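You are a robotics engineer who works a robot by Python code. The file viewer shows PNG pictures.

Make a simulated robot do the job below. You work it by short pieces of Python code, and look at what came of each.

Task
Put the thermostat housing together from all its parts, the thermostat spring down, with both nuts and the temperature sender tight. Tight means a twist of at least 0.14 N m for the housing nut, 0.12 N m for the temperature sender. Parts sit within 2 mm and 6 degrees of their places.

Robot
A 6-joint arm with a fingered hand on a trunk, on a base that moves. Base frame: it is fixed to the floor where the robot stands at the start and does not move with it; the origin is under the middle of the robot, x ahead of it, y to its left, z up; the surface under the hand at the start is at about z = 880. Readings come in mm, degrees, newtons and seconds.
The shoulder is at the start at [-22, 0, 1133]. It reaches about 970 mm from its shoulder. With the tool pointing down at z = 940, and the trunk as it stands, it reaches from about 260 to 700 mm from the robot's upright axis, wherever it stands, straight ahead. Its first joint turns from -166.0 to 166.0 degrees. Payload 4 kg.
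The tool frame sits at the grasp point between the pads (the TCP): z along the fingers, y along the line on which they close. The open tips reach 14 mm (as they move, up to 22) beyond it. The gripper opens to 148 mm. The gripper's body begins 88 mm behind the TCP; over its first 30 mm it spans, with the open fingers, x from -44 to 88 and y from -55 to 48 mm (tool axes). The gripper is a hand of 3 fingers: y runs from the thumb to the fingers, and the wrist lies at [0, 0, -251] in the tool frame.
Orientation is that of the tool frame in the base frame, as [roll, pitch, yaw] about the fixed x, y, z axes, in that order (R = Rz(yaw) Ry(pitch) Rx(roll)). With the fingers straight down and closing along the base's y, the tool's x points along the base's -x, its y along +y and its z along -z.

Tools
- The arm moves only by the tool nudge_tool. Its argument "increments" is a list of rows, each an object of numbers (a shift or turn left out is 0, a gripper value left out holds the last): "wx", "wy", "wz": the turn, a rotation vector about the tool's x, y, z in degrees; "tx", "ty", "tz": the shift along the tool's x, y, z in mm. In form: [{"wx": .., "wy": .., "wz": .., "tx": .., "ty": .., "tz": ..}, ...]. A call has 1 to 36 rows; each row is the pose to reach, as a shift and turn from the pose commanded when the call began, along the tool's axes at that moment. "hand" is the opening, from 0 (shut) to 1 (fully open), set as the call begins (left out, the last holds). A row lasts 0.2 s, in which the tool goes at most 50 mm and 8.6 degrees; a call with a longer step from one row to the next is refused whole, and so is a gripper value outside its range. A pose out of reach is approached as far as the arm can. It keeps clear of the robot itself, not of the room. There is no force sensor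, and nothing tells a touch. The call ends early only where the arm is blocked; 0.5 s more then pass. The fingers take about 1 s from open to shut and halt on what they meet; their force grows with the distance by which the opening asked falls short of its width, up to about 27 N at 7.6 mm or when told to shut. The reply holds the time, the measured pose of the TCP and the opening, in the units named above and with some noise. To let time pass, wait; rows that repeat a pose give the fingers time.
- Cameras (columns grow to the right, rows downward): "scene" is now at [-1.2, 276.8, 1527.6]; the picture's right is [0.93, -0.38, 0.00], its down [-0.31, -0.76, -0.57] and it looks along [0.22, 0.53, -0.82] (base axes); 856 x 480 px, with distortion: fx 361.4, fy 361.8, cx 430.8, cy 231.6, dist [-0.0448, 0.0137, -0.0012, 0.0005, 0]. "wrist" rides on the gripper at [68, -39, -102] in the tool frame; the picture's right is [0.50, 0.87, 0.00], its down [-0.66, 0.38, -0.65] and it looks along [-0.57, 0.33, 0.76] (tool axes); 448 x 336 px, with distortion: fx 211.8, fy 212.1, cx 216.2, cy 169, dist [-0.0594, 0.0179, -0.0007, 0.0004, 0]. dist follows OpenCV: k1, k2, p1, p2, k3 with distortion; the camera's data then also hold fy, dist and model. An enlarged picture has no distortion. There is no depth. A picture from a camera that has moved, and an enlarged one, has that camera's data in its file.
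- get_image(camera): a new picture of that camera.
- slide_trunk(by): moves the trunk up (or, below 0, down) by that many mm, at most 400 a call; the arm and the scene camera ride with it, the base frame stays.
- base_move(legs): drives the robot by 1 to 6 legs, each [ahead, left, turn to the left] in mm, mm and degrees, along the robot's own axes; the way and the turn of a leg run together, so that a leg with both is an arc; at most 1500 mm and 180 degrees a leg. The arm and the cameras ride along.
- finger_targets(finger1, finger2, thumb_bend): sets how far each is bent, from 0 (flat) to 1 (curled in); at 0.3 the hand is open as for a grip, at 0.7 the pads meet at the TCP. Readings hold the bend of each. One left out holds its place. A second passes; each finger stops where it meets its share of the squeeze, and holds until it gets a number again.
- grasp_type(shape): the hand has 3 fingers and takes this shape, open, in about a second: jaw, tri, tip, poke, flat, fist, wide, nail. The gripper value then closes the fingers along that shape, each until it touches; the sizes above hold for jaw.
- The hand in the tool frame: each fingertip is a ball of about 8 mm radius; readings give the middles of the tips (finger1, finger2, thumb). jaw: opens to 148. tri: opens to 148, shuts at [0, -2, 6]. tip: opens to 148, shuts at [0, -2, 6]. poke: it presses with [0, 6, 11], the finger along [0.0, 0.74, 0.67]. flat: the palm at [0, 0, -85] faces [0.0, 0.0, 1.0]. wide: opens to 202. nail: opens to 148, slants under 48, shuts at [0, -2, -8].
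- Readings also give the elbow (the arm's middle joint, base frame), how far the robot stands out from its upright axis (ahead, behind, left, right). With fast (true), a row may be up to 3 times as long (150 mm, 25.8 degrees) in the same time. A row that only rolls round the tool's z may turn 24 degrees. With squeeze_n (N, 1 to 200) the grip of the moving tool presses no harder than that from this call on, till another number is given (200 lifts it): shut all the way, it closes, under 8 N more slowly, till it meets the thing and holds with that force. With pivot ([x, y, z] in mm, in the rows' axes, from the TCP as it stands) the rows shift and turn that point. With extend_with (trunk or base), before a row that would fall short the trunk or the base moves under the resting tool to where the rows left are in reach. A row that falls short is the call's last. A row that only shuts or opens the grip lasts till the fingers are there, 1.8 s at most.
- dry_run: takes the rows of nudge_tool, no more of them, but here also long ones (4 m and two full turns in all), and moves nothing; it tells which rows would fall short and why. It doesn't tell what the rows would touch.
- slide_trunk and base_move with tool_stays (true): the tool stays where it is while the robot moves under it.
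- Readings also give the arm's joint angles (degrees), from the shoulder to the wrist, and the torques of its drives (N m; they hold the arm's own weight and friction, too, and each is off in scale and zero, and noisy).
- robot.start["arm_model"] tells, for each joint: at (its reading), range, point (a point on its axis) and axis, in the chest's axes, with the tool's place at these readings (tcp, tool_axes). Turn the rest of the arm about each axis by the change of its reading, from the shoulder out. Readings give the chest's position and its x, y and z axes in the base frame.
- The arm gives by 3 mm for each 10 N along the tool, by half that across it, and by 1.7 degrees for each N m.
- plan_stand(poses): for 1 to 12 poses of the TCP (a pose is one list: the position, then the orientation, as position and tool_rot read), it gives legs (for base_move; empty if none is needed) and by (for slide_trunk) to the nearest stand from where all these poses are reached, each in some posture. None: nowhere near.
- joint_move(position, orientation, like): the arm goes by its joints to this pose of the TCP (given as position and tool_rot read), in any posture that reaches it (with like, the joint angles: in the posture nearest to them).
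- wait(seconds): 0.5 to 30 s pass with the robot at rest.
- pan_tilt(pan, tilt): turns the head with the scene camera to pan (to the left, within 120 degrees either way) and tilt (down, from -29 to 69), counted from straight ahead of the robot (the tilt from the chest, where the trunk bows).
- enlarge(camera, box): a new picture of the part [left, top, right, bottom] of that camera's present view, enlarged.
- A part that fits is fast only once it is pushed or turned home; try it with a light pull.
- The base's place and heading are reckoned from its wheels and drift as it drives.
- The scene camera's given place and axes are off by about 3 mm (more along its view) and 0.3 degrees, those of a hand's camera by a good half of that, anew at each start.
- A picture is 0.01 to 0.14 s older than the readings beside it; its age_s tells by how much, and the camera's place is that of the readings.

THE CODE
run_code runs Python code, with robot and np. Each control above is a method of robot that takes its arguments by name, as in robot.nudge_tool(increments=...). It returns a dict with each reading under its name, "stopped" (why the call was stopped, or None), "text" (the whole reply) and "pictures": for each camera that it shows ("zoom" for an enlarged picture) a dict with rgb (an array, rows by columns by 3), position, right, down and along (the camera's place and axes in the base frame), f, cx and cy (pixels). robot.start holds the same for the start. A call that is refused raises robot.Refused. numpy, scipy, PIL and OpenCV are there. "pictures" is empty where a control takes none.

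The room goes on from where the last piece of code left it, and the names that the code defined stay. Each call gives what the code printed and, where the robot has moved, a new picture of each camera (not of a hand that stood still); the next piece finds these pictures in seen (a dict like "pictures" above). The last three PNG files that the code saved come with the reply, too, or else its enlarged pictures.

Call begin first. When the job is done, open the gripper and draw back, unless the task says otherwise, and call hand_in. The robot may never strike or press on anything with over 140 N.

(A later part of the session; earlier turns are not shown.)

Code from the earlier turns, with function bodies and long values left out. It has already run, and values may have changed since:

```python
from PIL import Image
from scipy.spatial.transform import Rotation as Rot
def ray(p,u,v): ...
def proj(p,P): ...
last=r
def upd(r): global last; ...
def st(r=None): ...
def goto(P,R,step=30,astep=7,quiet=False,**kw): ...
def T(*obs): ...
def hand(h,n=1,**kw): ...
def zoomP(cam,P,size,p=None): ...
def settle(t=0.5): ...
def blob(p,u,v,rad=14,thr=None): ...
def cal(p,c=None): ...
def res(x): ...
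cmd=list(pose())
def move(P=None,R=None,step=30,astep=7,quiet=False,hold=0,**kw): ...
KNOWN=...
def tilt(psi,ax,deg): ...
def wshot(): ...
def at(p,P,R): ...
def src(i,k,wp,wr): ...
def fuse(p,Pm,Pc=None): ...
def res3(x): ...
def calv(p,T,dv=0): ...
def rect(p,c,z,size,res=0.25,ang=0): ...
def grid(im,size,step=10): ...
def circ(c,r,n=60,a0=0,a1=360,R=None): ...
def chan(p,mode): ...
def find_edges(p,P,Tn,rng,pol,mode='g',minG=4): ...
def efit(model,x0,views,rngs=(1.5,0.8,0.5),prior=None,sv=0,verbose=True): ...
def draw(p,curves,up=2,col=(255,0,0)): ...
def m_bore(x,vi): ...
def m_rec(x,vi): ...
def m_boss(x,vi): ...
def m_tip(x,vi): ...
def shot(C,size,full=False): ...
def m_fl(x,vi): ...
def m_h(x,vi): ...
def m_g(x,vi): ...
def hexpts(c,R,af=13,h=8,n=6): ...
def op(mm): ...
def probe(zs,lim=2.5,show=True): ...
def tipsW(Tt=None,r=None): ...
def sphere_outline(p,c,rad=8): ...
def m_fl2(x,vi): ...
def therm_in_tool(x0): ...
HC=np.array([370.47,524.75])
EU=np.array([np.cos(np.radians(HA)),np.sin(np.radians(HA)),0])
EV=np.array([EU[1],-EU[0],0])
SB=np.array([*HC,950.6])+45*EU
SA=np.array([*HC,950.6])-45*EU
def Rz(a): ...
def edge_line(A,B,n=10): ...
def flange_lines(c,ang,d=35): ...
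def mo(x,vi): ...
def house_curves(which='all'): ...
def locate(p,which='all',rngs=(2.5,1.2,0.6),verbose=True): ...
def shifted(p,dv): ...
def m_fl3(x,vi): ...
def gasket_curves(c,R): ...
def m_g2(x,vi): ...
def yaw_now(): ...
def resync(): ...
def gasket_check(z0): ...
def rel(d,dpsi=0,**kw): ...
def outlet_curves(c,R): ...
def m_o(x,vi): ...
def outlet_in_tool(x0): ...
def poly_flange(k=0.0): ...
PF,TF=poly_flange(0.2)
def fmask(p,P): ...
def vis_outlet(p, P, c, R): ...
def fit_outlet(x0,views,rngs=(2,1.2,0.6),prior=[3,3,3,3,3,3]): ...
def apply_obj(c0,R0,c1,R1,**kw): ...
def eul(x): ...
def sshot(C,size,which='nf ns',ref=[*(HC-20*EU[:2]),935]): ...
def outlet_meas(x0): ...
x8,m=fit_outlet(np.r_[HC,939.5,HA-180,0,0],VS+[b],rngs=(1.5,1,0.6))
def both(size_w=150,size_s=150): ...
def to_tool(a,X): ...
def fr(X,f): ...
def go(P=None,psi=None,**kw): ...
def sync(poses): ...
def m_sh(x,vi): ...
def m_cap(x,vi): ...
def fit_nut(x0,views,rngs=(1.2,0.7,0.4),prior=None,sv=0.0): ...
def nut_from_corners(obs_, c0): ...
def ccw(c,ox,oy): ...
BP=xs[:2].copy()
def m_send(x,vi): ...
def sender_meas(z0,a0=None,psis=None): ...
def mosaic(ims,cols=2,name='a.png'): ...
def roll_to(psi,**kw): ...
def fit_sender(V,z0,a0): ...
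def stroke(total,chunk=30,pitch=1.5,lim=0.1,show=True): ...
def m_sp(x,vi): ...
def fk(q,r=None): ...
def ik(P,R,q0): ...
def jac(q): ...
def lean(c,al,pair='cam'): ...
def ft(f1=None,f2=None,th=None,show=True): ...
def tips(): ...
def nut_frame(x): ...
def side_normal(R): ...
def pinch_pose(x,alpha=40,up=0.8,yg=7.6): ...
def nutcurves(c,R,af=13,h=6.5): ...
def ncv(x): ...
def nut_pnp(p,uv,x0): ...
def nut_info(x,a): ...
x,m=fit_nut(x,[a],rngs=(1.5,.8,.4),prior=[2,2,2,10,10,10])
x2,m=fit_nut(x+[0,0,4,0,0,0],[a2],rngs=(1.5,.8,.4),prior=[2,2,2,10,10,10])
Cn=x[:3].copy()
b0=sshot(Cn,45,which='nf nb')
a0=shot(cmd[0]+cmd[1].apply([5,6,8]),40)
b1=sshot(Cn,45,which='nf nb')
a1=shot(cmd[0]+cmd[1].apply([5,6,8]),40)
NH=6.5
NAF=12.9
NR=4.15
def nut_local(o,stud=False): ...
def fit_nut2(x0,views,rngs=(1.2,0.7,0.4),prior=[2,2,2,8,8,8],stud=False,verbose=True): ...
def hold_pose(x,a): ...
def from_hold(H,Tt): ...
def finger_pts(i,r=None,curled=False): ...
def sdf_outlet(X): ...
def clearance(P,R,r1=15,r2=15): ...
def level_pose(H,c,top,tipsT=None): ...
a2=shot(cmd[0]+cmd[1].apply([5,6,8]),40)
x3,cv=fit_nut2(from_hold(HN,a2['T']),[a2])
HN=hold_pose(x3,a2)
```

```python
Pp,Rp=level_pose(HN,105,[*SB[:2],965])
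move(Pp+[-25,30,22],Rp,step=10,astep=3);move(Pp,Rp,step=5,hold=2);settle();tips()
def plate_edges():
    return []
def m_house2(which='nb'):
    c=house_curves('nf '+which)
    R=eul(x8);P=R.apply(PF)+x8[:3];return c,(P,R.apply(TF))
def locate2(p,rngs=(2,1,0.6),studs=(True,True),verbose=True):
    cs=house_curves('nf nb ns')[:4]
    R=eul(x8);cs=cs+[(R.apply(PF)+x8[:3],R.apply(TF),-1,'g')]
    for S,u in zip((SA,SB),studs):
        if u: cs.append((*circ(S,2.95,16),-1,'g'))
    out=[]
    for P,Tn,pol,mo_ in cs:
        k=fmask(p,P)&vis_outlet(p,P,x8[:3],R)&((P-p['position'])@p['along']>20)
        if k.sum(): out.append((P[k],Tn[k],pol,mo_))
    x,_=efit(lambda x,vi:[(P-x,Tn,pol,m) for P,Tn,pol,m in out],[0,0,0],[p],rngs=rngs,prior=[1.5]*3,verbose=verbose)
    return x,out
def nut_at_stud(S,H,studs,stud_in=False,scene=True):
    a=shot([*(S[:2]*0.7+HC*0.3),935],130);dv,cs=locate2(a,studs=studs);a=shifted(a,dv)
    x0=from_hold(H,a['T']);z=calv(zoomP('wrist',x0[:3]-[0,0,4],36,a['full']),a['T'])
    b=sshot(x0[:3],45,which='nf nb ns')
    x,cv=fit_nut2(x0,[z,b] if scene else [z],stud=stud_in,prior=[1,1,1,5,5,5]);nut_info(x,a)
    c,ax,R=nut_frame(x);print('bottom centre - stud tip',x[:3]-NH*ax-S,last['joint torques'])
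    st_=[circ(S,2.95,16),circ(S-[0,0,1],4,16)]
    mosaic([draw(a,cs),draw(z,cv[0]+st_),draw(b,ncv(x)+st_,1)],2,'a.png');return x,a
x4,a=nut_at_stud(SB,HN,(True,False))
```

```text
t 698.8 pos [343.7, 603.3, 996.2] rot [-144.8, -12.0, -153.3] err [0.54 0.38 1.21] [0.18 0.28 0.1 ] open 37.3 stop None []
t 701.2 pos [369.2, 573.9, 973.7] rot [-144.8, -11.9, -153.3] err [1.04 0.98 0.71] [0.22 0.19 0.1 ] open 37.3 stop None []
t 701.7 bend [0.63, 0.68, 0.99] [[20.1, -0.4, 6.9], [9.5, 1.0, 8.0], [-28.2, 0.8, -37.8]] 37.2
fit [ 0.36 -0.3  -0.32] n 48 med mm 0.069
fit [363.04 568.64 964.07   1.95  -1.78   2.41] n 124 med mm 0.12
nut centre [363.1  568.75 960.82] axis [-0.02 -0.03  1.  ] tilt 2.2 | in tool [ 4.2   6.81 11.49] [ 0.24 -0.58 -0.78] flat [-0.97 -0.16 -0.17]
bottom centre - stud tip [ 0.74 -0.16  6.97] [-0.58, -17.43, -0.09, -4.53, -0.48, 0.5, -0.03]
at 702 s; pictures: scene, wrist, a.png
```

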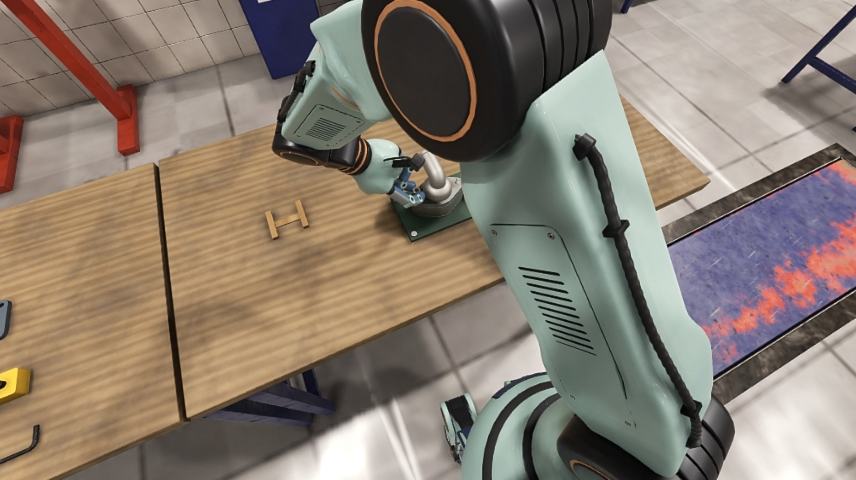

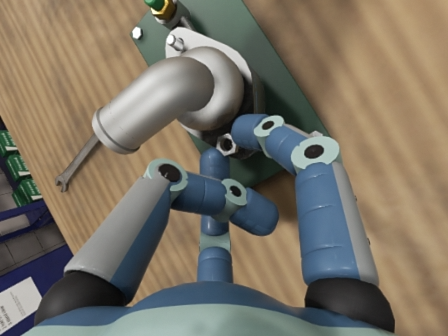

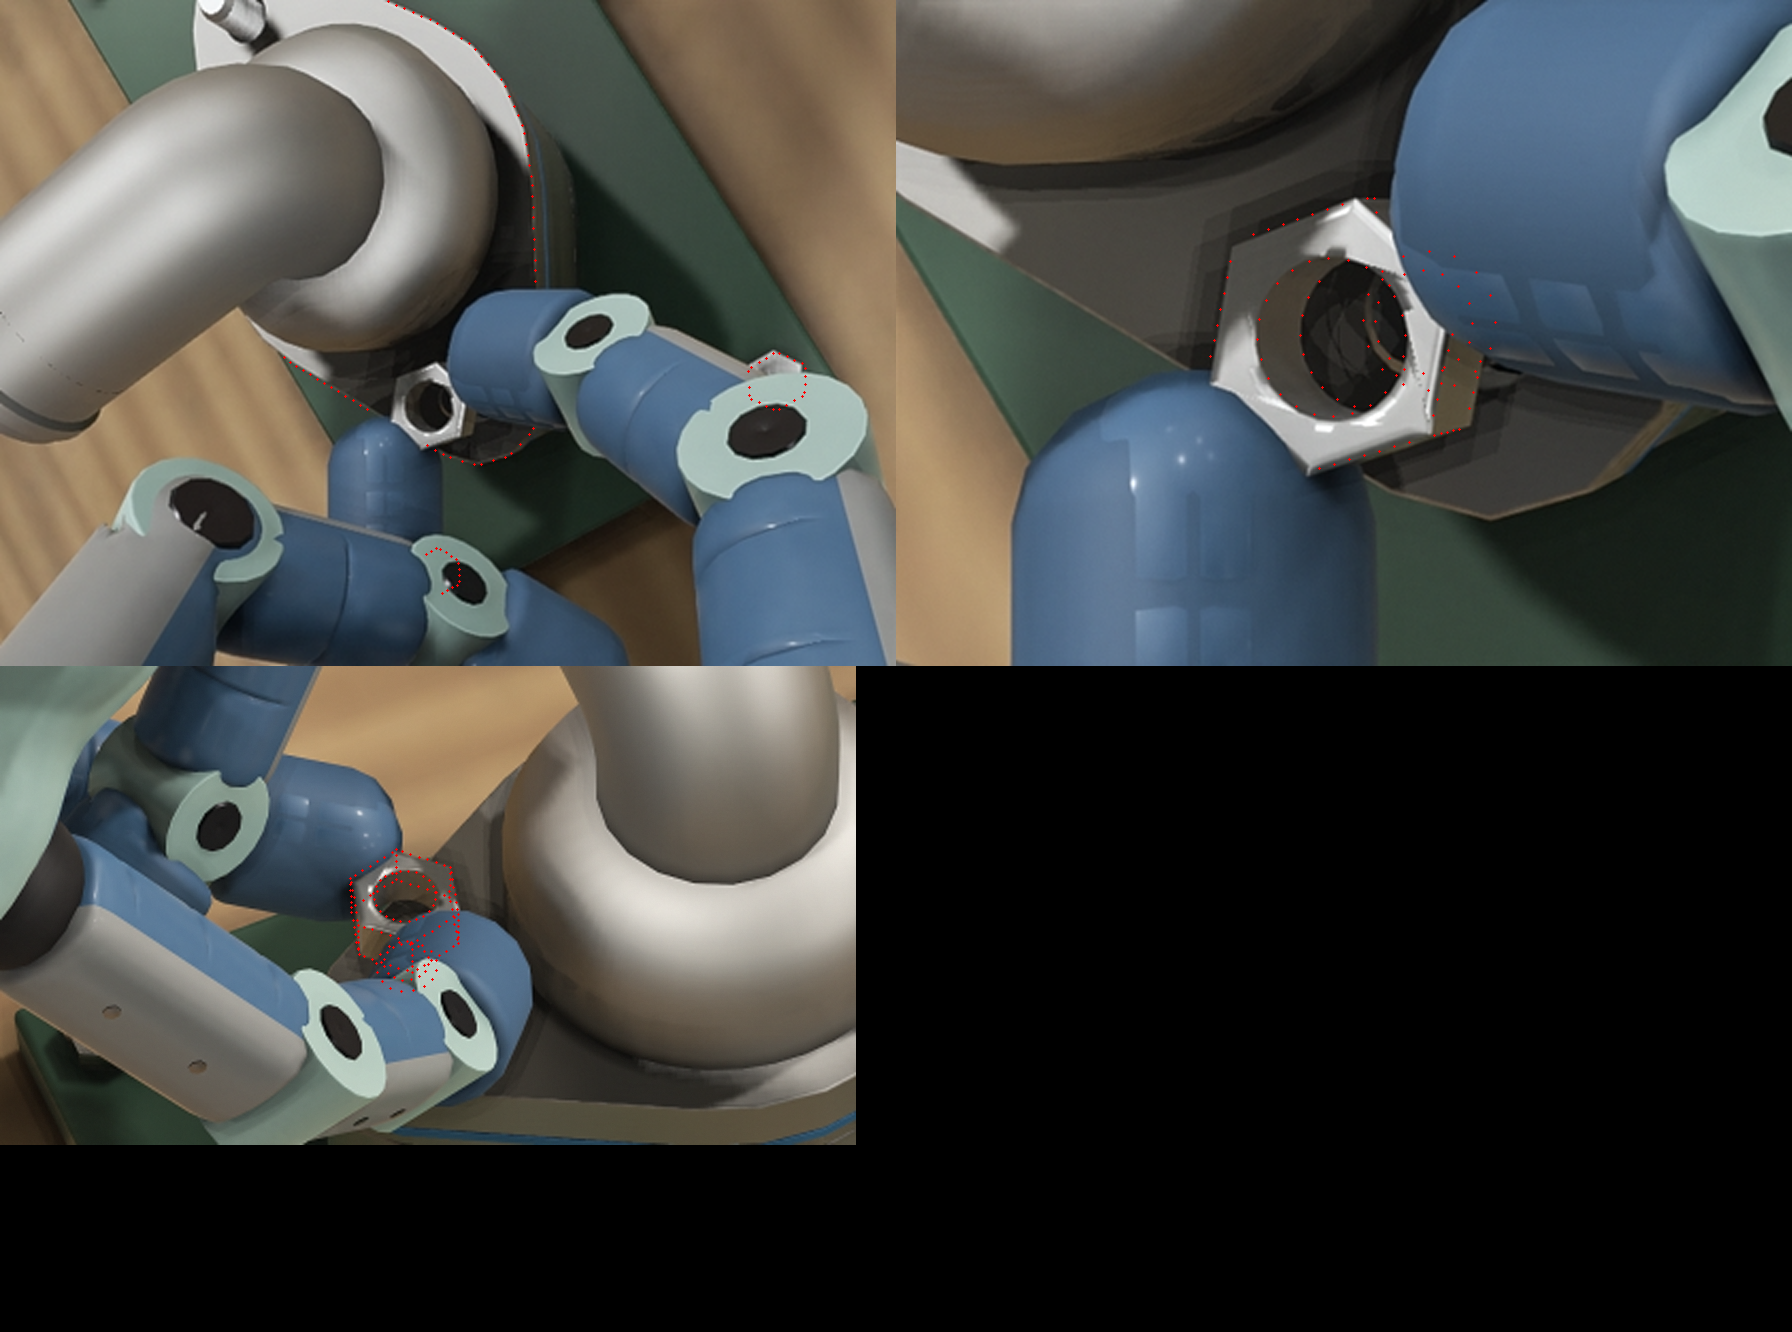

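```python
def nut_goto(x,top,gain=0.7,**kw):
    c,ax,R=nut_frame(x);rv=np.cross(ax,[0,0,1.]);D=Rot.from_rotvec(rv*gain)
    bot=x[:3]-NH*ax;tb=np.array(top,float)-[0,0,NH]
    return move(tb+D.apply(cmd[0]-bot),D*cmd[1],**kw)
HN=hold_pose(x4,a)
nut_goto(x4,[*SB[:2],958],step=1.5,hold=2);settle()
x4,a=nut_at_stud(SB,HN,(True,False))
```

```text
t 703.3 pos [367.6, 574.5, 967.7] rot [-143.6, -12.9, -153.6] err [-0.03  1.06  0.96] [ 0.07 -0.21  0.05] open 37.1 stop None []
fit [ 0.71 -0.77 -0.55] n 47 med mm 0.075
fit [362.32 568.91 958.08   0.61  -0.69   1.2 ] n 99 med mm 0.092
nut centre [362.37 568.86 954.83] axis [-0.01  0.02  1.  ] tilt 1.2 | in tool [ 4.17  6.85 11.3 ] [ 0.23 -0.56 -0.8 ] flat [-0.97 -0.14 -0.18]
bottom centre - stud tip [-0.01 -0.22  0.98] [-0.72, -17.97, -0.21, -4.33, -0.48, 0.52, -0.02]
at 704 s; pictures: scene, wrist, a.png
```

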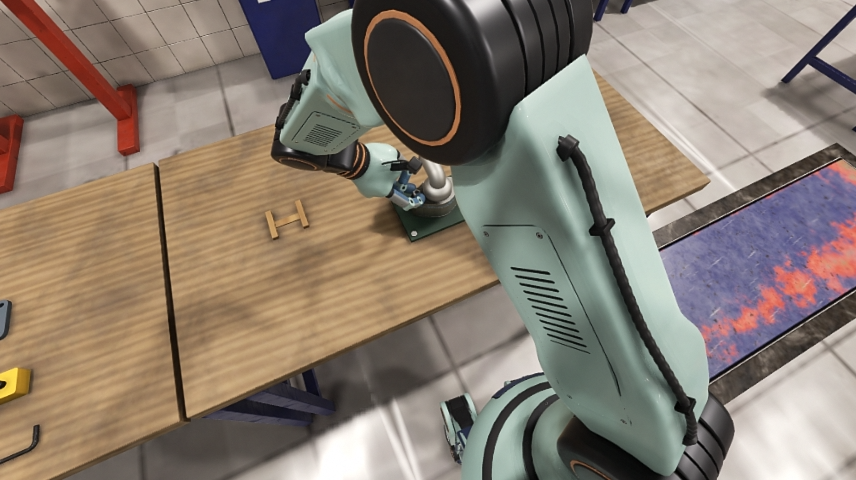

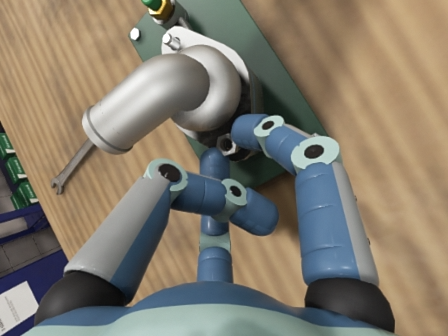

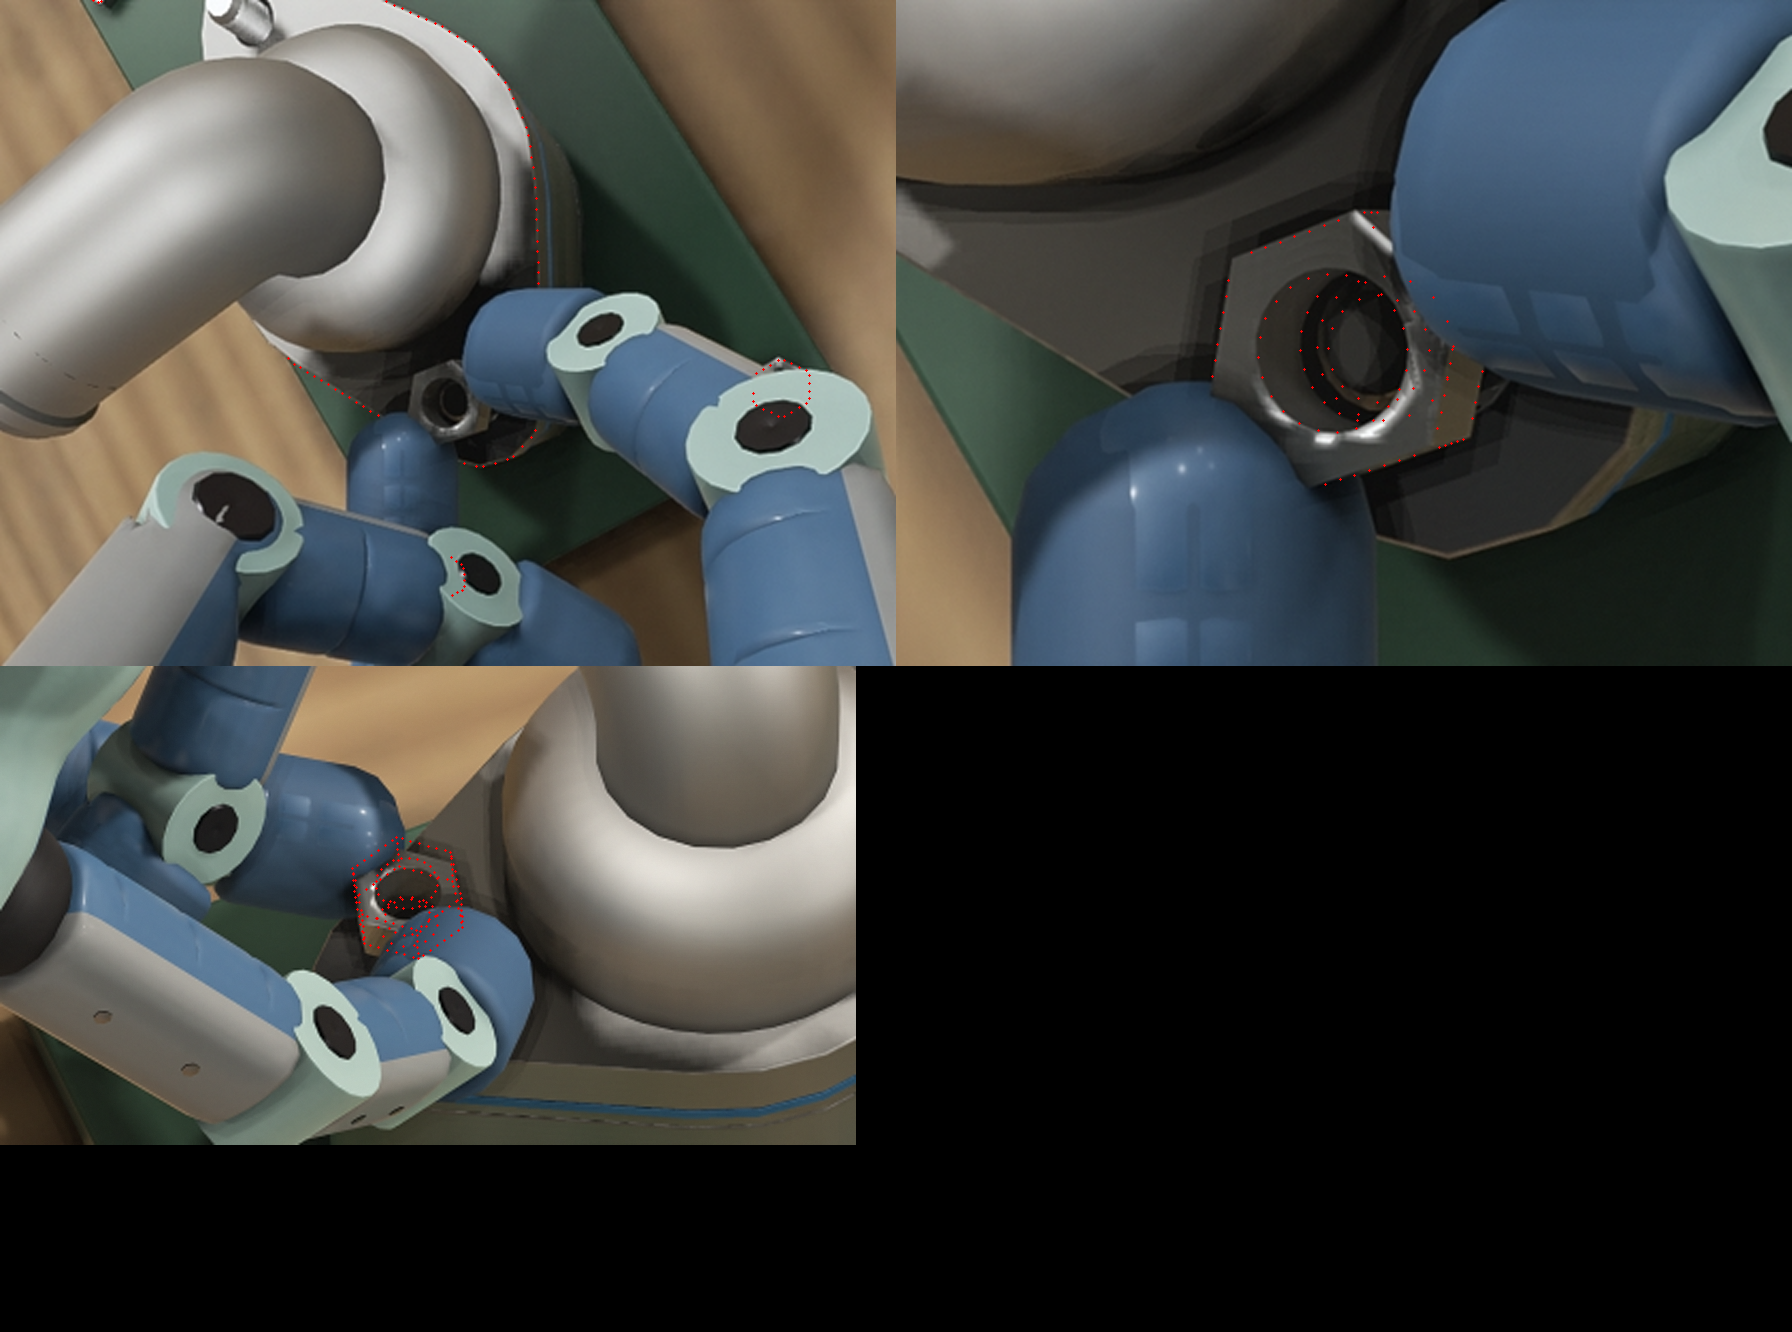

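```python
HN=hold_pose(x4,a)
rel([0,0.15,0],quiet=True)
ims=[];z0=cmd[0][2];t0=None
for dz in (1,2,3,4,5):
    r=rel([0,0,-1],quiet=True,hold=1);print(dz,r['position'],r['joint torques']);tips()
    ims.append(shot(cmd[0]+cmd[1].apply(HN[0]),32)['rgb'])
    t0=t0 or r['joint torques'][1]
    if abs(r['joint torques'][1]-t0)>1.2: break
mosaic(ims,3,'a.png')
```

```text
1 [367.8, 574.3, 966.5] [-0.65, -17.81, -0.04, -4.33, -0.48, 0.5, -0.03]
t 704.7 bend [0.63, 0.68, 1.0] [[20.1, -0.4, 6.9], [9.5, 1.0, 8.0], [-28.2, 0.8, -37.8]] 36.9
2 [367.2, 573.3, 966.0] [-0.52, -17.75, 0.09, -4.28, -0.51, 0.54, -0.03]
t 705.3 bend [0.63, 0.68, 0.99] [[20.1, -0.4, 6.9], [9.5, 1.0, 8.0], [-28.2, 0.8, -37.8]] 37.3
3 [368.4, 574.7, 964.5] [-0.64, -17.76, 0.05, -4.08, -0.55, 0.5, 0.01]
t 705.7 bend [0.63, 0.68, 1.0] [[20.1, -0.4, 6.9], [9.5, 1.0, 8.0], [-28.2, 0.8, -37.8]] 37.3
4 [367.4, 574.1, 963.8] [-0.43, -17.7, 0.01, -4.22, -0.55, 0.5, -0.01]
t 706.2 bend [0.63, 0.68, 1.0] [[20.1, -0.4, 6.9], [9.5, 1.0, 8.0], [-28.2, 0.8, -37.8]] 37.1
5 [367.3, 573.7, 961.9] [-0.56, -17.83, 0.03, -4.33, -0.5, 0.52, -0.03]
t 706.8 bend [0.63, 0.68, 1.0] [[20.1, -0.4, 6.9], [9.5, 1.0, 8.0], [-28.2, 0.8, -37.8]] 37.1
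at 707 s; pictures: scene, wrist, a.png
```

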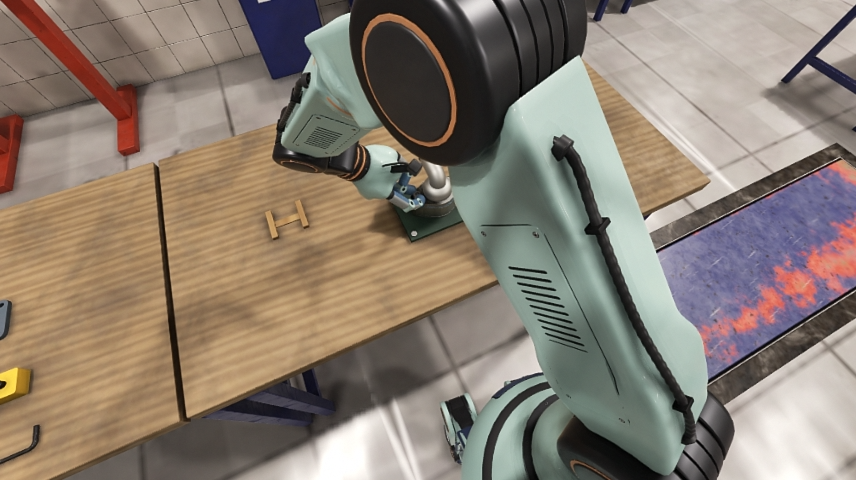

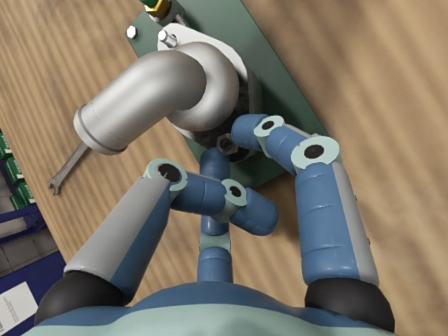

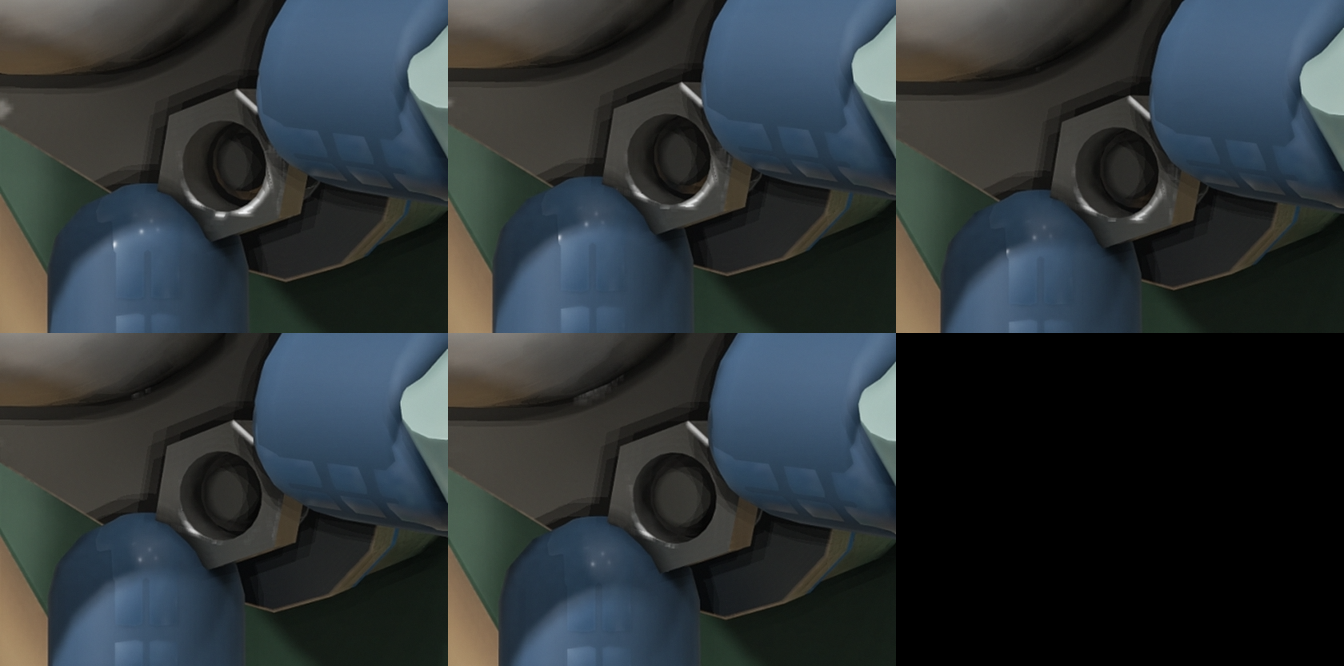

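```python
ims=[]
for dz in (1,2,3,4,5,6):
    r=rel([0,0,-0.8],quiet=True,hold=1);print(dz,r['position'],r['joint torques']);tips()
    ims.append(shot(cmd[0]+cmd[1].apply(HN[0]),32)['rgb'])
    if abs(r['joint torques'][1]-t0)>0.9: break
mosaic(ims,3,'a.png')
```

```text
1 [367.3, 573.5, 961.6] [-0.45, -17.58, -0.01, -4.25, -0.47, 0.59, 0.01]
t 707.4 bend [0.63, 0.68, 0.99] [[20.1, -0.4, 6.9], [9.5, 1.0, 8.0], [-28.2, 0.8, -37.8]] 37.1
2 [367.1, 573.5, 961.6] [-0.64, -18.02, 0.12, -4.16, -0.54, 0.65, -0.03]
t 708.0 bend [0.63, 0.68, 1.0] [[20.1, -0.4, 6.9], [9.5, 1.0, 8.0], [-28.7, -0.1, -38.8]] 37.7
3 [368.0, 573.7, 960.2] [-0.55, -17.44, -0.03, -4.06, -0.41, 0.48, -0.04]
t 708.8 bend [0.63, 0.68, 0.99] [[20.1, -0.4, 6.9], [8.9, 1.8, 7.8], [-28.7, -0.1, -38.8]] 37.8
4 [367.0, 574.1, 960.1] [-0.26, -18.13, -0.1, -4.06, -0.58, 0.5, -0.04]
t 709.6 bend [0.64, 0.69, 1.0] [[19.6, 0.1, 6.4], [7.6, 1.3, 7.9], [-28.7, -0.1, -38.8]] 37.0
5 [366.1, 575.3, 958.2] [1.32, -16.65, 0.02, -3.17, -0.74, 0.76, -0.06]
t 710.6 bend [0.63, 0.69, 1.0] [[19.6, 0.1, 6.4], [8.6, 1.6, 6.9], [-26.5, 0.1, -40.3]] 38.0
at 711 s; pictures: scene, wrist, a.png
```

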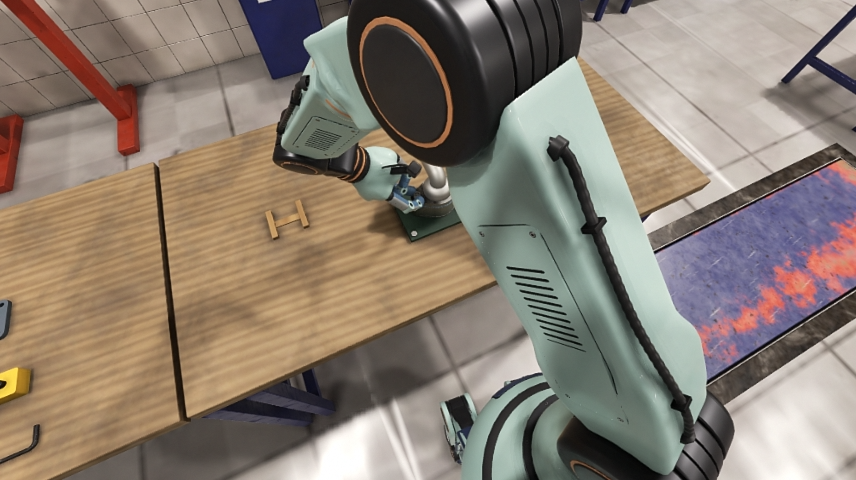

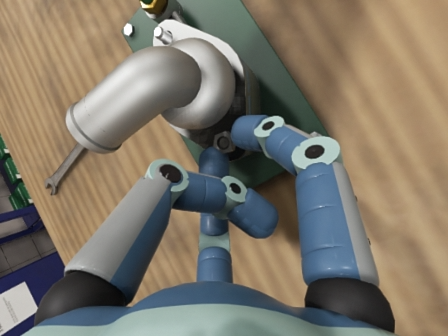

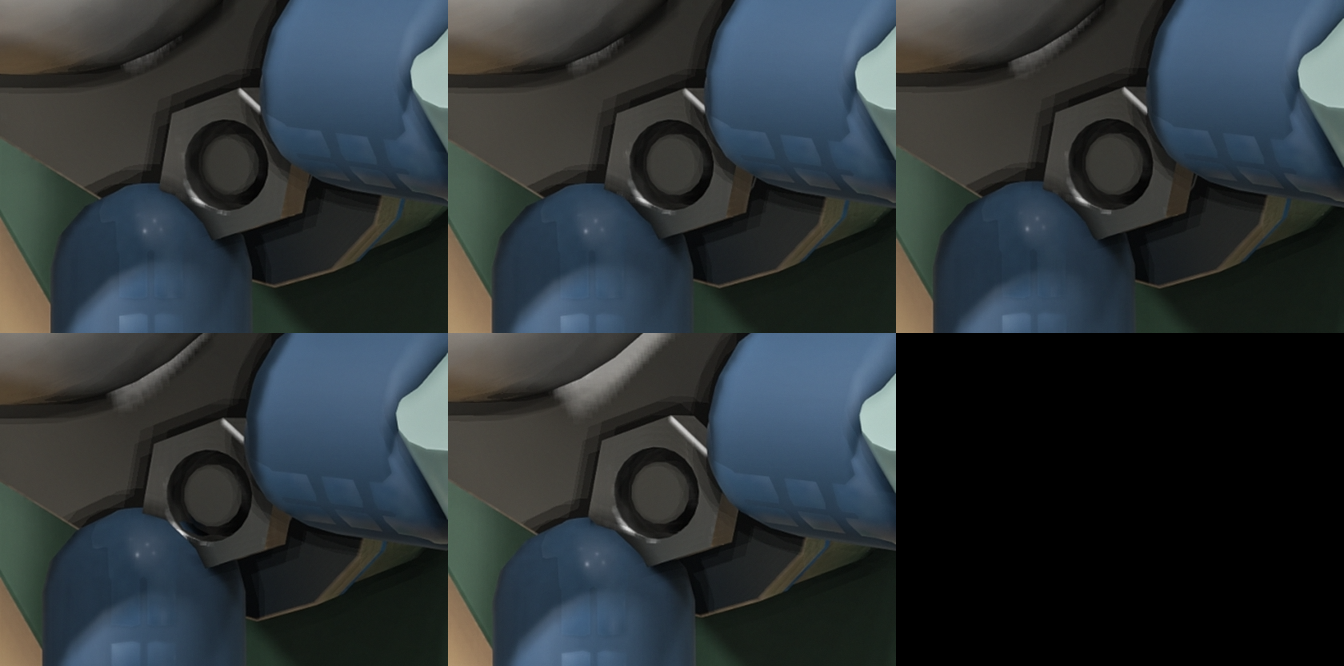

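```python
def path(poses,hold=0,**kw):
    r=None
    while poses:
        P0,R0=cmd;chunk,poses=poses[:34],poses[34:];rows=[]
        for P,R in chunk:
            dp=R0.inv().apply(P-P0);rv=(R0.inv()*R).as_rotvec(degrees=True)
            rows.append(dict(tx=float(dp[0]),ty=float(dp[1]),tz=float(dp[2]),wx=float(rv[0]),wy=float(rv[1]),wz=float(rv[2])))
        if not poses: rows+=[rows[-1]]*hold
        r=upd(robot.nudge_tool(increments=rows,**kw));cmd[0],cmd[1]=np.array(chunk[-1][0],float),chunk[-1][1]
        odd=[l for l in r['text'].split('\n') if l.split(':')[0] not in KNOWN]
        if r['stopped'] or odd: print('!!',r['stopped'],odd);raise RuntimeError('move cut short')
    return r
def arc(center,dang,dz=0,astep=6,start=None):
    P0,R0=start or cmd;n=int(max(1,np.ceil(abs(dang)/astep)));c=np.array([center[0],center[1],0])
    return [(c+Rz(dang*k/n).apply(P0-c)+[0,0,dz*k/n],Rz(dang*k/n)*R0) for k in range(1,n+1)]
OFFB=cmd[0]-shifted(a,0)['T'][0]
aa=shot([*(SB[:2]*0.7+HC*0.3),935],130);dv,cs=locate2(aa);aa=shifted(aa,dv);print('true-cmd',aa['T'][0]-cmd[0])
rel([0,0,0.5],quiet=True)
r=path(arc(SB-np.array([0.2,0.2,0]),-28,astep=4),hold=1);print(r['joint torques']);tips()
im1=shot([*SB[:2],948],36)['rgb']
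ft(0.60,0.62,None);settle();tips()
rel([0,0,14],step=4,quiet=True)
def nut_on_stud(S,z0,a0,studs=(False,False),scene=True,show=True,srch=(0,-20,20)):
    a=shot([*(S[:2]*0.7+HC*0.3),935],130);dv,cs=locate2(a,studs=(True,True),verbose=False);a=shifted(a,dv)
    z=calv(zoomP('wrist',[*S[:2],z0-2],32,a['full']),a['T']);V=[z]
    if scene: V.append(sshot([*S[:2],z0-2],45,which='nf nb ns'))
    best=None
    for da in srch:
        x,cv=fit_nut2(np.r_[S[:2],z0,0,0,a0+da],V,stud=True,prior=[.3,.3,1.5,.5,.5,15],verbose=False);sc=0
        for p,c in zip(V,cv):
            for P,Tn,pol,mode in c:
                e,nr,ok,s_=find_edges(p,P,Tn,0.5,pol,mode);sc+=((np.abs(((proj(p,P)-e)*nr).sum(1)/s_)<0.15)&ok).sum()
        if best is None or sc>best[0]: best=(sc,x,cv)
    x=best[1];ang=Rot.from_rotvec(x[3:],degrees=True).as_euler('xyz',degrees=True)[2]
    print('nut top',x[:3],'flat angle',round(ang%60,1),'score',best[0],'true-cmd',a['T'][0]-cmd[0])
    if show: mosaic([draw(z,best[2][0]+[circ(S,2.95,16)])]+([draw(V[1],best[2][1]+[circ(S,2.95,16)],1)] if scene else []),2,'a.png')
    return x,ang%60,a
aN=Rot.from_rotvec(x4[3:],degrees=True).as_euler('xyz',degrees=True)[2]-28;print(aN%60)
xB_,aB,a=nut_on_stud(SB,950,aN)
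```

```text
fit [0.08 0.54 0.49] n 70 med mm 0.061
true-cmd [-0.46  1.55  1.18]
[-0.56, -20.13, -0.15, -4.23, -0.54, 0.64, -0.05]
t 713.6 bend [0.64, 0.7, 1.0] [[17.5, 0.1, 7.7], [6.2, 1.0, 8.3], [-27.4, 0.1, -42.1]] 39.1
t 714.9 bend [0.61, 0.68, 1.0] [[23.6, -0.1, 5.7], [11.7, 0.1, 5.5], [-25.7, 0.2, -44.2]] 40.8
t 715.4 bend [0.6, 0.67, 1.0] [[25.9, -0.9, 5.7], [14.0, -0.4, 4.2], [-27.3, 0.2, -40.7]] 39.3
58.41984769143612
nut top [362.75 569.   951.38] flat angle 17.5 score 65 true-cmd [-0.02 -0.09  0.88]
at 717 s; pictures: scene, wrist, a.png
```

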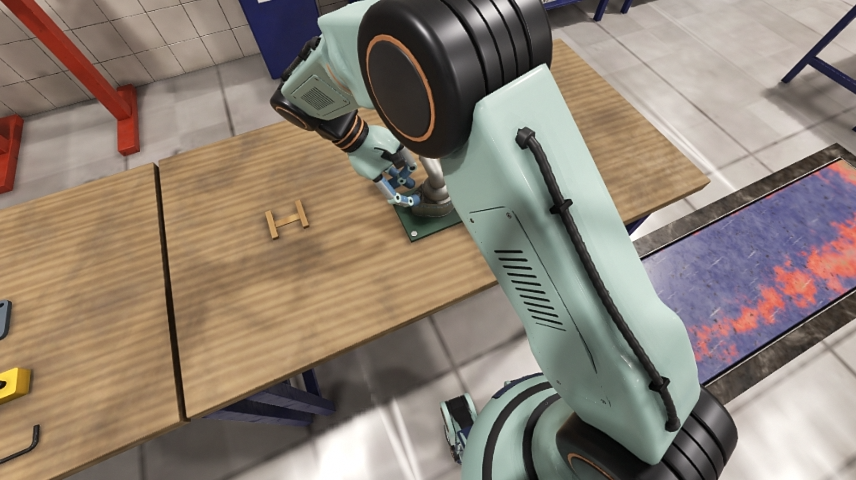

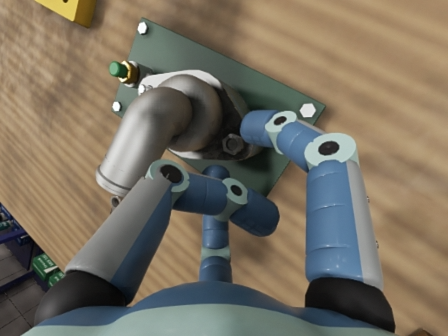

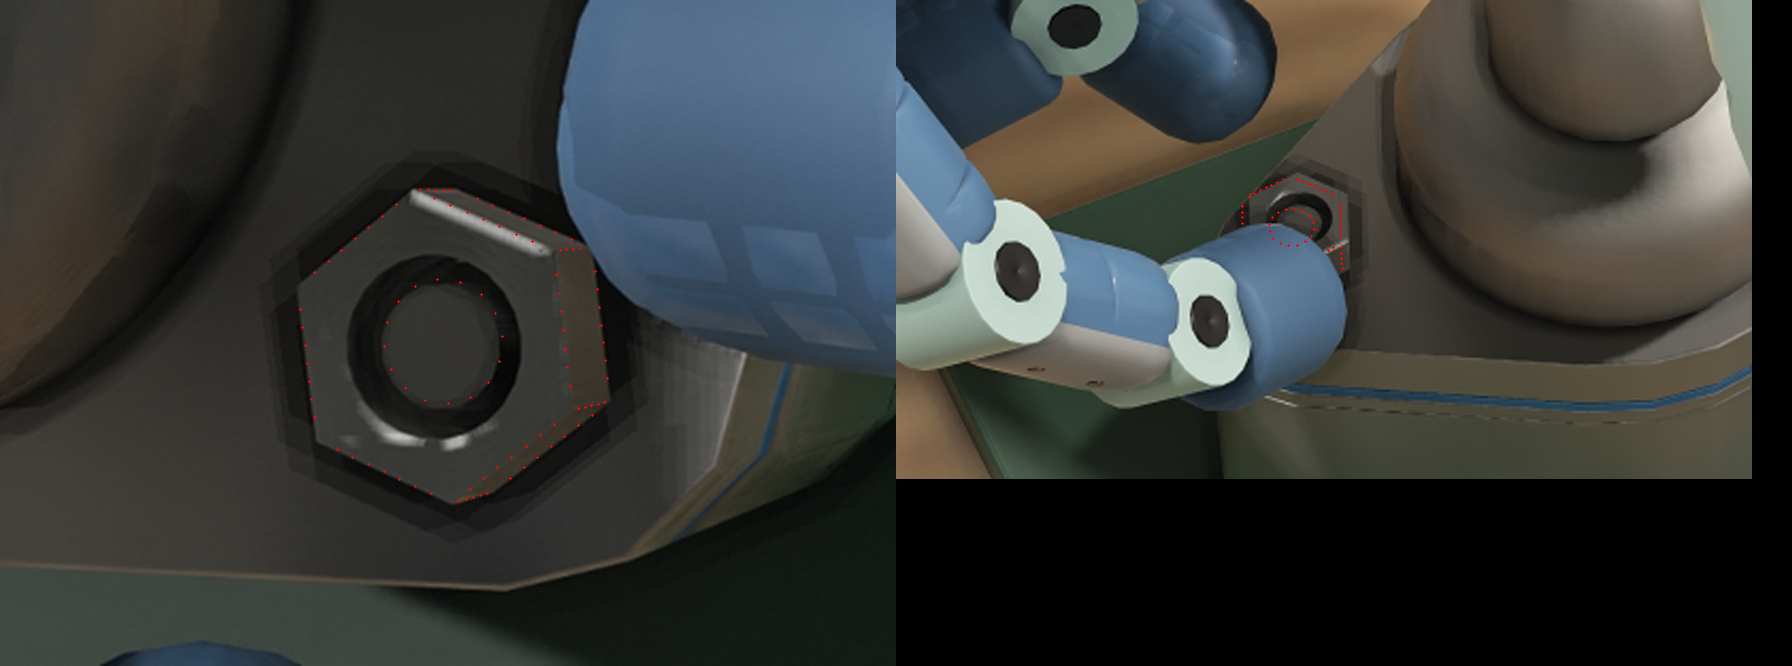

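```python
p=a['full']
def on_plane(p,u,v,f,lat):
    o,d=ray(p,u,v);o=to_tool(p,o);d=p['T'][1].inv().apply(d);n=Rz({0:30,1:150,2:270}[f]).apply([0,1,0])
    return fr(o+d*(lat-o@n)/(d@n),f)
print('thumb MJ',on_plane(p,169,174,2,11.5),'DJ',on_plane(p,235,191,2,10))
def pin_pose(S,c,al,zb,yg=7.6):
    R=lean(c,al,'12');return np.array([S[0],S[1],zb])-R.apply([0,yg,6]),R
for nm,S,c0 in (('B',SB,100.3),('A',SA,280.3)):
  for al in (15,20,25,30):
    print(nm,al,[(dc,clearance(*pin_pose(S,c0+dc,al,948),15,15)[:3].tolist(),clearance(*pin_pose(S,c0+dc,al,948),21,21)[:2].min()) for dc in (-45,-35,0,35,45)])
```

```text
thumb MJ [ 27.14  11.5  -42.3 ] DJ [ -4.95  10.   -35.1 ]
B 15 [(-45, [17.7, -0.3, 7.3], np.float64(0.0)), (-35, [16.3, 1.7, 4.0], np.float64(3.2)), (0, [9.5, 9.5, -3.4], np.float64(13.9)), (35, [1.7, 16.3, 0.3], np.float64(3.2)), (45, [-0.3, 17.7, 2.6], np.float64(0.0))]
B 20 [(-45, [17.7, -0.3, 9.4], np.float64(-0.1)), (-35, [16.3, 1.7, 6.9], np.float64(3.1)), (0, [9.5, 9.5, 1.5], np.float64(13.9)), (35, [1.7, 16.3, 4.4], np.float64(3.1)), (45, [-0.3, 17.7, 6.2], np.float64(-0.1))]
B 25 [(-45, [17.7, -0.3, 11.7], np.float64(-0.2)), (-35, [16.3, 1.7, 9.8], np.float64(3.0)), (0, [9.6, 9.6, 6.3], np.float64(13.8)), (35, [1.7, 16.3, 8.5], np.float64(3.0)), (45, [-0.3, 17.7, 9.8], np.float64(-0.2))]
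B 30 [(-45, [17.7, -0.3, 14.0], np.float64(-0.3)), (-35, [16.3, 1.7, 12.9], np.float64(2.9)), (0, [9.6, 9.6, 11.1], np.float64(13.7)), (35, [1.7, 16.3, 12.5], np.float64(2.9)), (45, [-0.3, 17.7, 13.3], np.float64(-0.3))]
A 15 [(-45, [17.7, -0.3, 2.6], np.float64(0.0)), (-35, [16.3, 1.7, 0.3], np.float64(3.2)), (0, [9.5, 9.5, -3.4], np.float64(13.9)), (35, [1.7, 16.3, 4.0], np.float64(3.2)), (45, [-0.3, 17.7, 7.3], np.float64(0.0))]
A 20 [(-45, [17.7, -0.3, 6.2], np.float64(-0.1)), (-35, [16.3, 1.7, 4.4], np.float64(3.1)), (0, [9.5, 9.5, 1.5], np.float64(13.9)), (35, [1.7, 16.3, 6.9], np.float64(3.1)), (45, [-0.3, 17.7, 9.4], np.float64(-0.1))]
A 25 [(-45, [17.7, -0.3, 9.8], np.float64(-0.2)), (-35, [16.3, 1.7, 8.5], np.float64(3.0)), (0, [9.6, 9.6, 6.3], np.float64(13.8)), (35, [1.7, 16.3, 9.8], np.float64(3.0)), (45, [-0.3, 17.7, 11.7], np.float64(-0.2))]
A 30 [(-45, [16.9, -0.3, 13.3], np.float64(-0.3)), (-35, [16.3, 1.7, 12.5], np.float64(2.9)), (0, [9.6, 9.6, 11.1], np.float64(13.7)), (35, [1.7, 16.3, 12.9], np.float64(2.9)), (45, [-0.3, 16.8, 14.0], np.float64(-0.3))]
at 717 s; pictures: none, as the robot has not moved
```

```python
AL=25;OFF={'B':np.array([0.0,0.0,0.9]),'A':np.array([0.0,0.0,0.9])};STUD={'B':(SB,100.3),'A':(SA,280.3)}
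CN={}
def pp(k,c,zb,yg=7.6):
    P,R=pin_pose(STUD[k][0],c,AL,zb,yg);return P-OFF[k],R
def swing(k,c1,z1,astep=7,hold=0,**kw):
    c0,z0=CN[k];n=int(max(1,np.ceil(abs(c1-c0)/astep),np.ceil(abs(z1-z0)/4)))
    r=path([pp(k,c0+(c1-c0)*i/n,z0+(z1-z0)*i/n) for i in range(1,n+1)],hold=hold,**kw);CN[k]=(c1,z1);return r
def start_c(k,phi,lo=-23):
    c0=STUD[k][1];return c0+lo+((phi-90-c0-lo)%60)
def one_stroke(k,phi,zb,end=-35,verbose=True,close=0.70):
    cs=start_c(k,phi);c0=STUD[k][1]
    swing(k,cs,zb+3);swing(k,cs,zb+0.8,hold=1)
    ft(close,close,None,show=False);t1=np.array(last['fingertips']);q1=last['joint torques']
    swing(k,cs,zb)
    r=swing(k,c0+end,zb,astep=6,hold=1);t2=np.array(last['fingertips']);q2=r['joint torques']
    if verbose: print('c',round(cs-c0),'->',end,'tips',[fr(t[i],i).round(1).tolist() for t in (t1,t2) for i in (0,1)],q1,q2)
    ft(0.625,0.625,None,show=False)
    swing(k,c0+end+5,zb+4,hold=1)
    return phi-(cs-c0-end)
move(cmd[0]+[0,0,6],None,squeeze_n=10,quiet=True);ft(0.625,0.625,1.0)
move(*pp('B',100.3,965),step=5,astep=4);CN['B']=(100.3,965)
phi=aB;zn=950.8
for i in range(3):
    ph=one_stroke('B',phi,948.6)
    x,phi,a=nut_on_stud(SB,zn,ph,scene=False);print('  expected',ph%60)
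```

```text
t 718.5 bend [0.62, 0.62, 1.0] [[22.9, 0.1, 5.8], [22.5, 0.5, 6.5], [-27.9, 0.1, -38.4]] 36.9
t 720.0 pos [363.5, 565.7, 974.2] rot [-154.9, -0.1, -169.5] err [0.3  0.96 1.45] [-0.12  0.08  0.2 ] open 37.3 stop None []
c 7 -> -35 tips [[18.6, -0.7, 9.1], [18.8, -0.1, 9.0], [9.2, -0.8, 6.1], [9.2, 0.1, 5.7]] [2.29, -13.62, 0.1, -3.13, -1.03, 0.34, -0.11] [-1.01, -16.71, -0.15, -4.43, 0.16, -0.34, 0.0]
nut top [362.36 569.16 952.11] flat angle 23.6 score 65 true-cmd [0.21 0.07 1.31]
  expected 35.29999999999998
c 13 -> -35 tips [[20.4, -0.5, 7.9], [18.7, -0.0, 9.4], [9.5, -0.7, 6.3], [9.4, 2.2, 6.3]] [2.31, -13.0, 0.02, -2.72, -0.9, 0.5, -0.06] [-0.72, -17.79, 0.01, -4.88, -0.2, -0.15, -0.05]
nut top [362.4  569.27 951.96] flat angle 5.3 score 59 true-cmd [ 0.13 -0.05  1.15]
  expected 35.30000000000002
c -5 -> -35 tips [[18.4, -0.9, 9.5], [18.9, -0.1, 8.7], [14.0, -2.6, 7.7], [10.2, 1.3, 7.5]] [2.12, -14.24, 0.01, -2.4, -0.77, 0.82, -0.04] [0.21, -16.9, 0.08, -4.18, -0.51, 0.03, -0.04]
nut top [362.4  569.17 952.11] flat angle 7.1 score 59 true-cmd [ 0.22 -0.64  1.15]
  expected 35.3
at 745 s; pictures: scene, wrist, a.png
```

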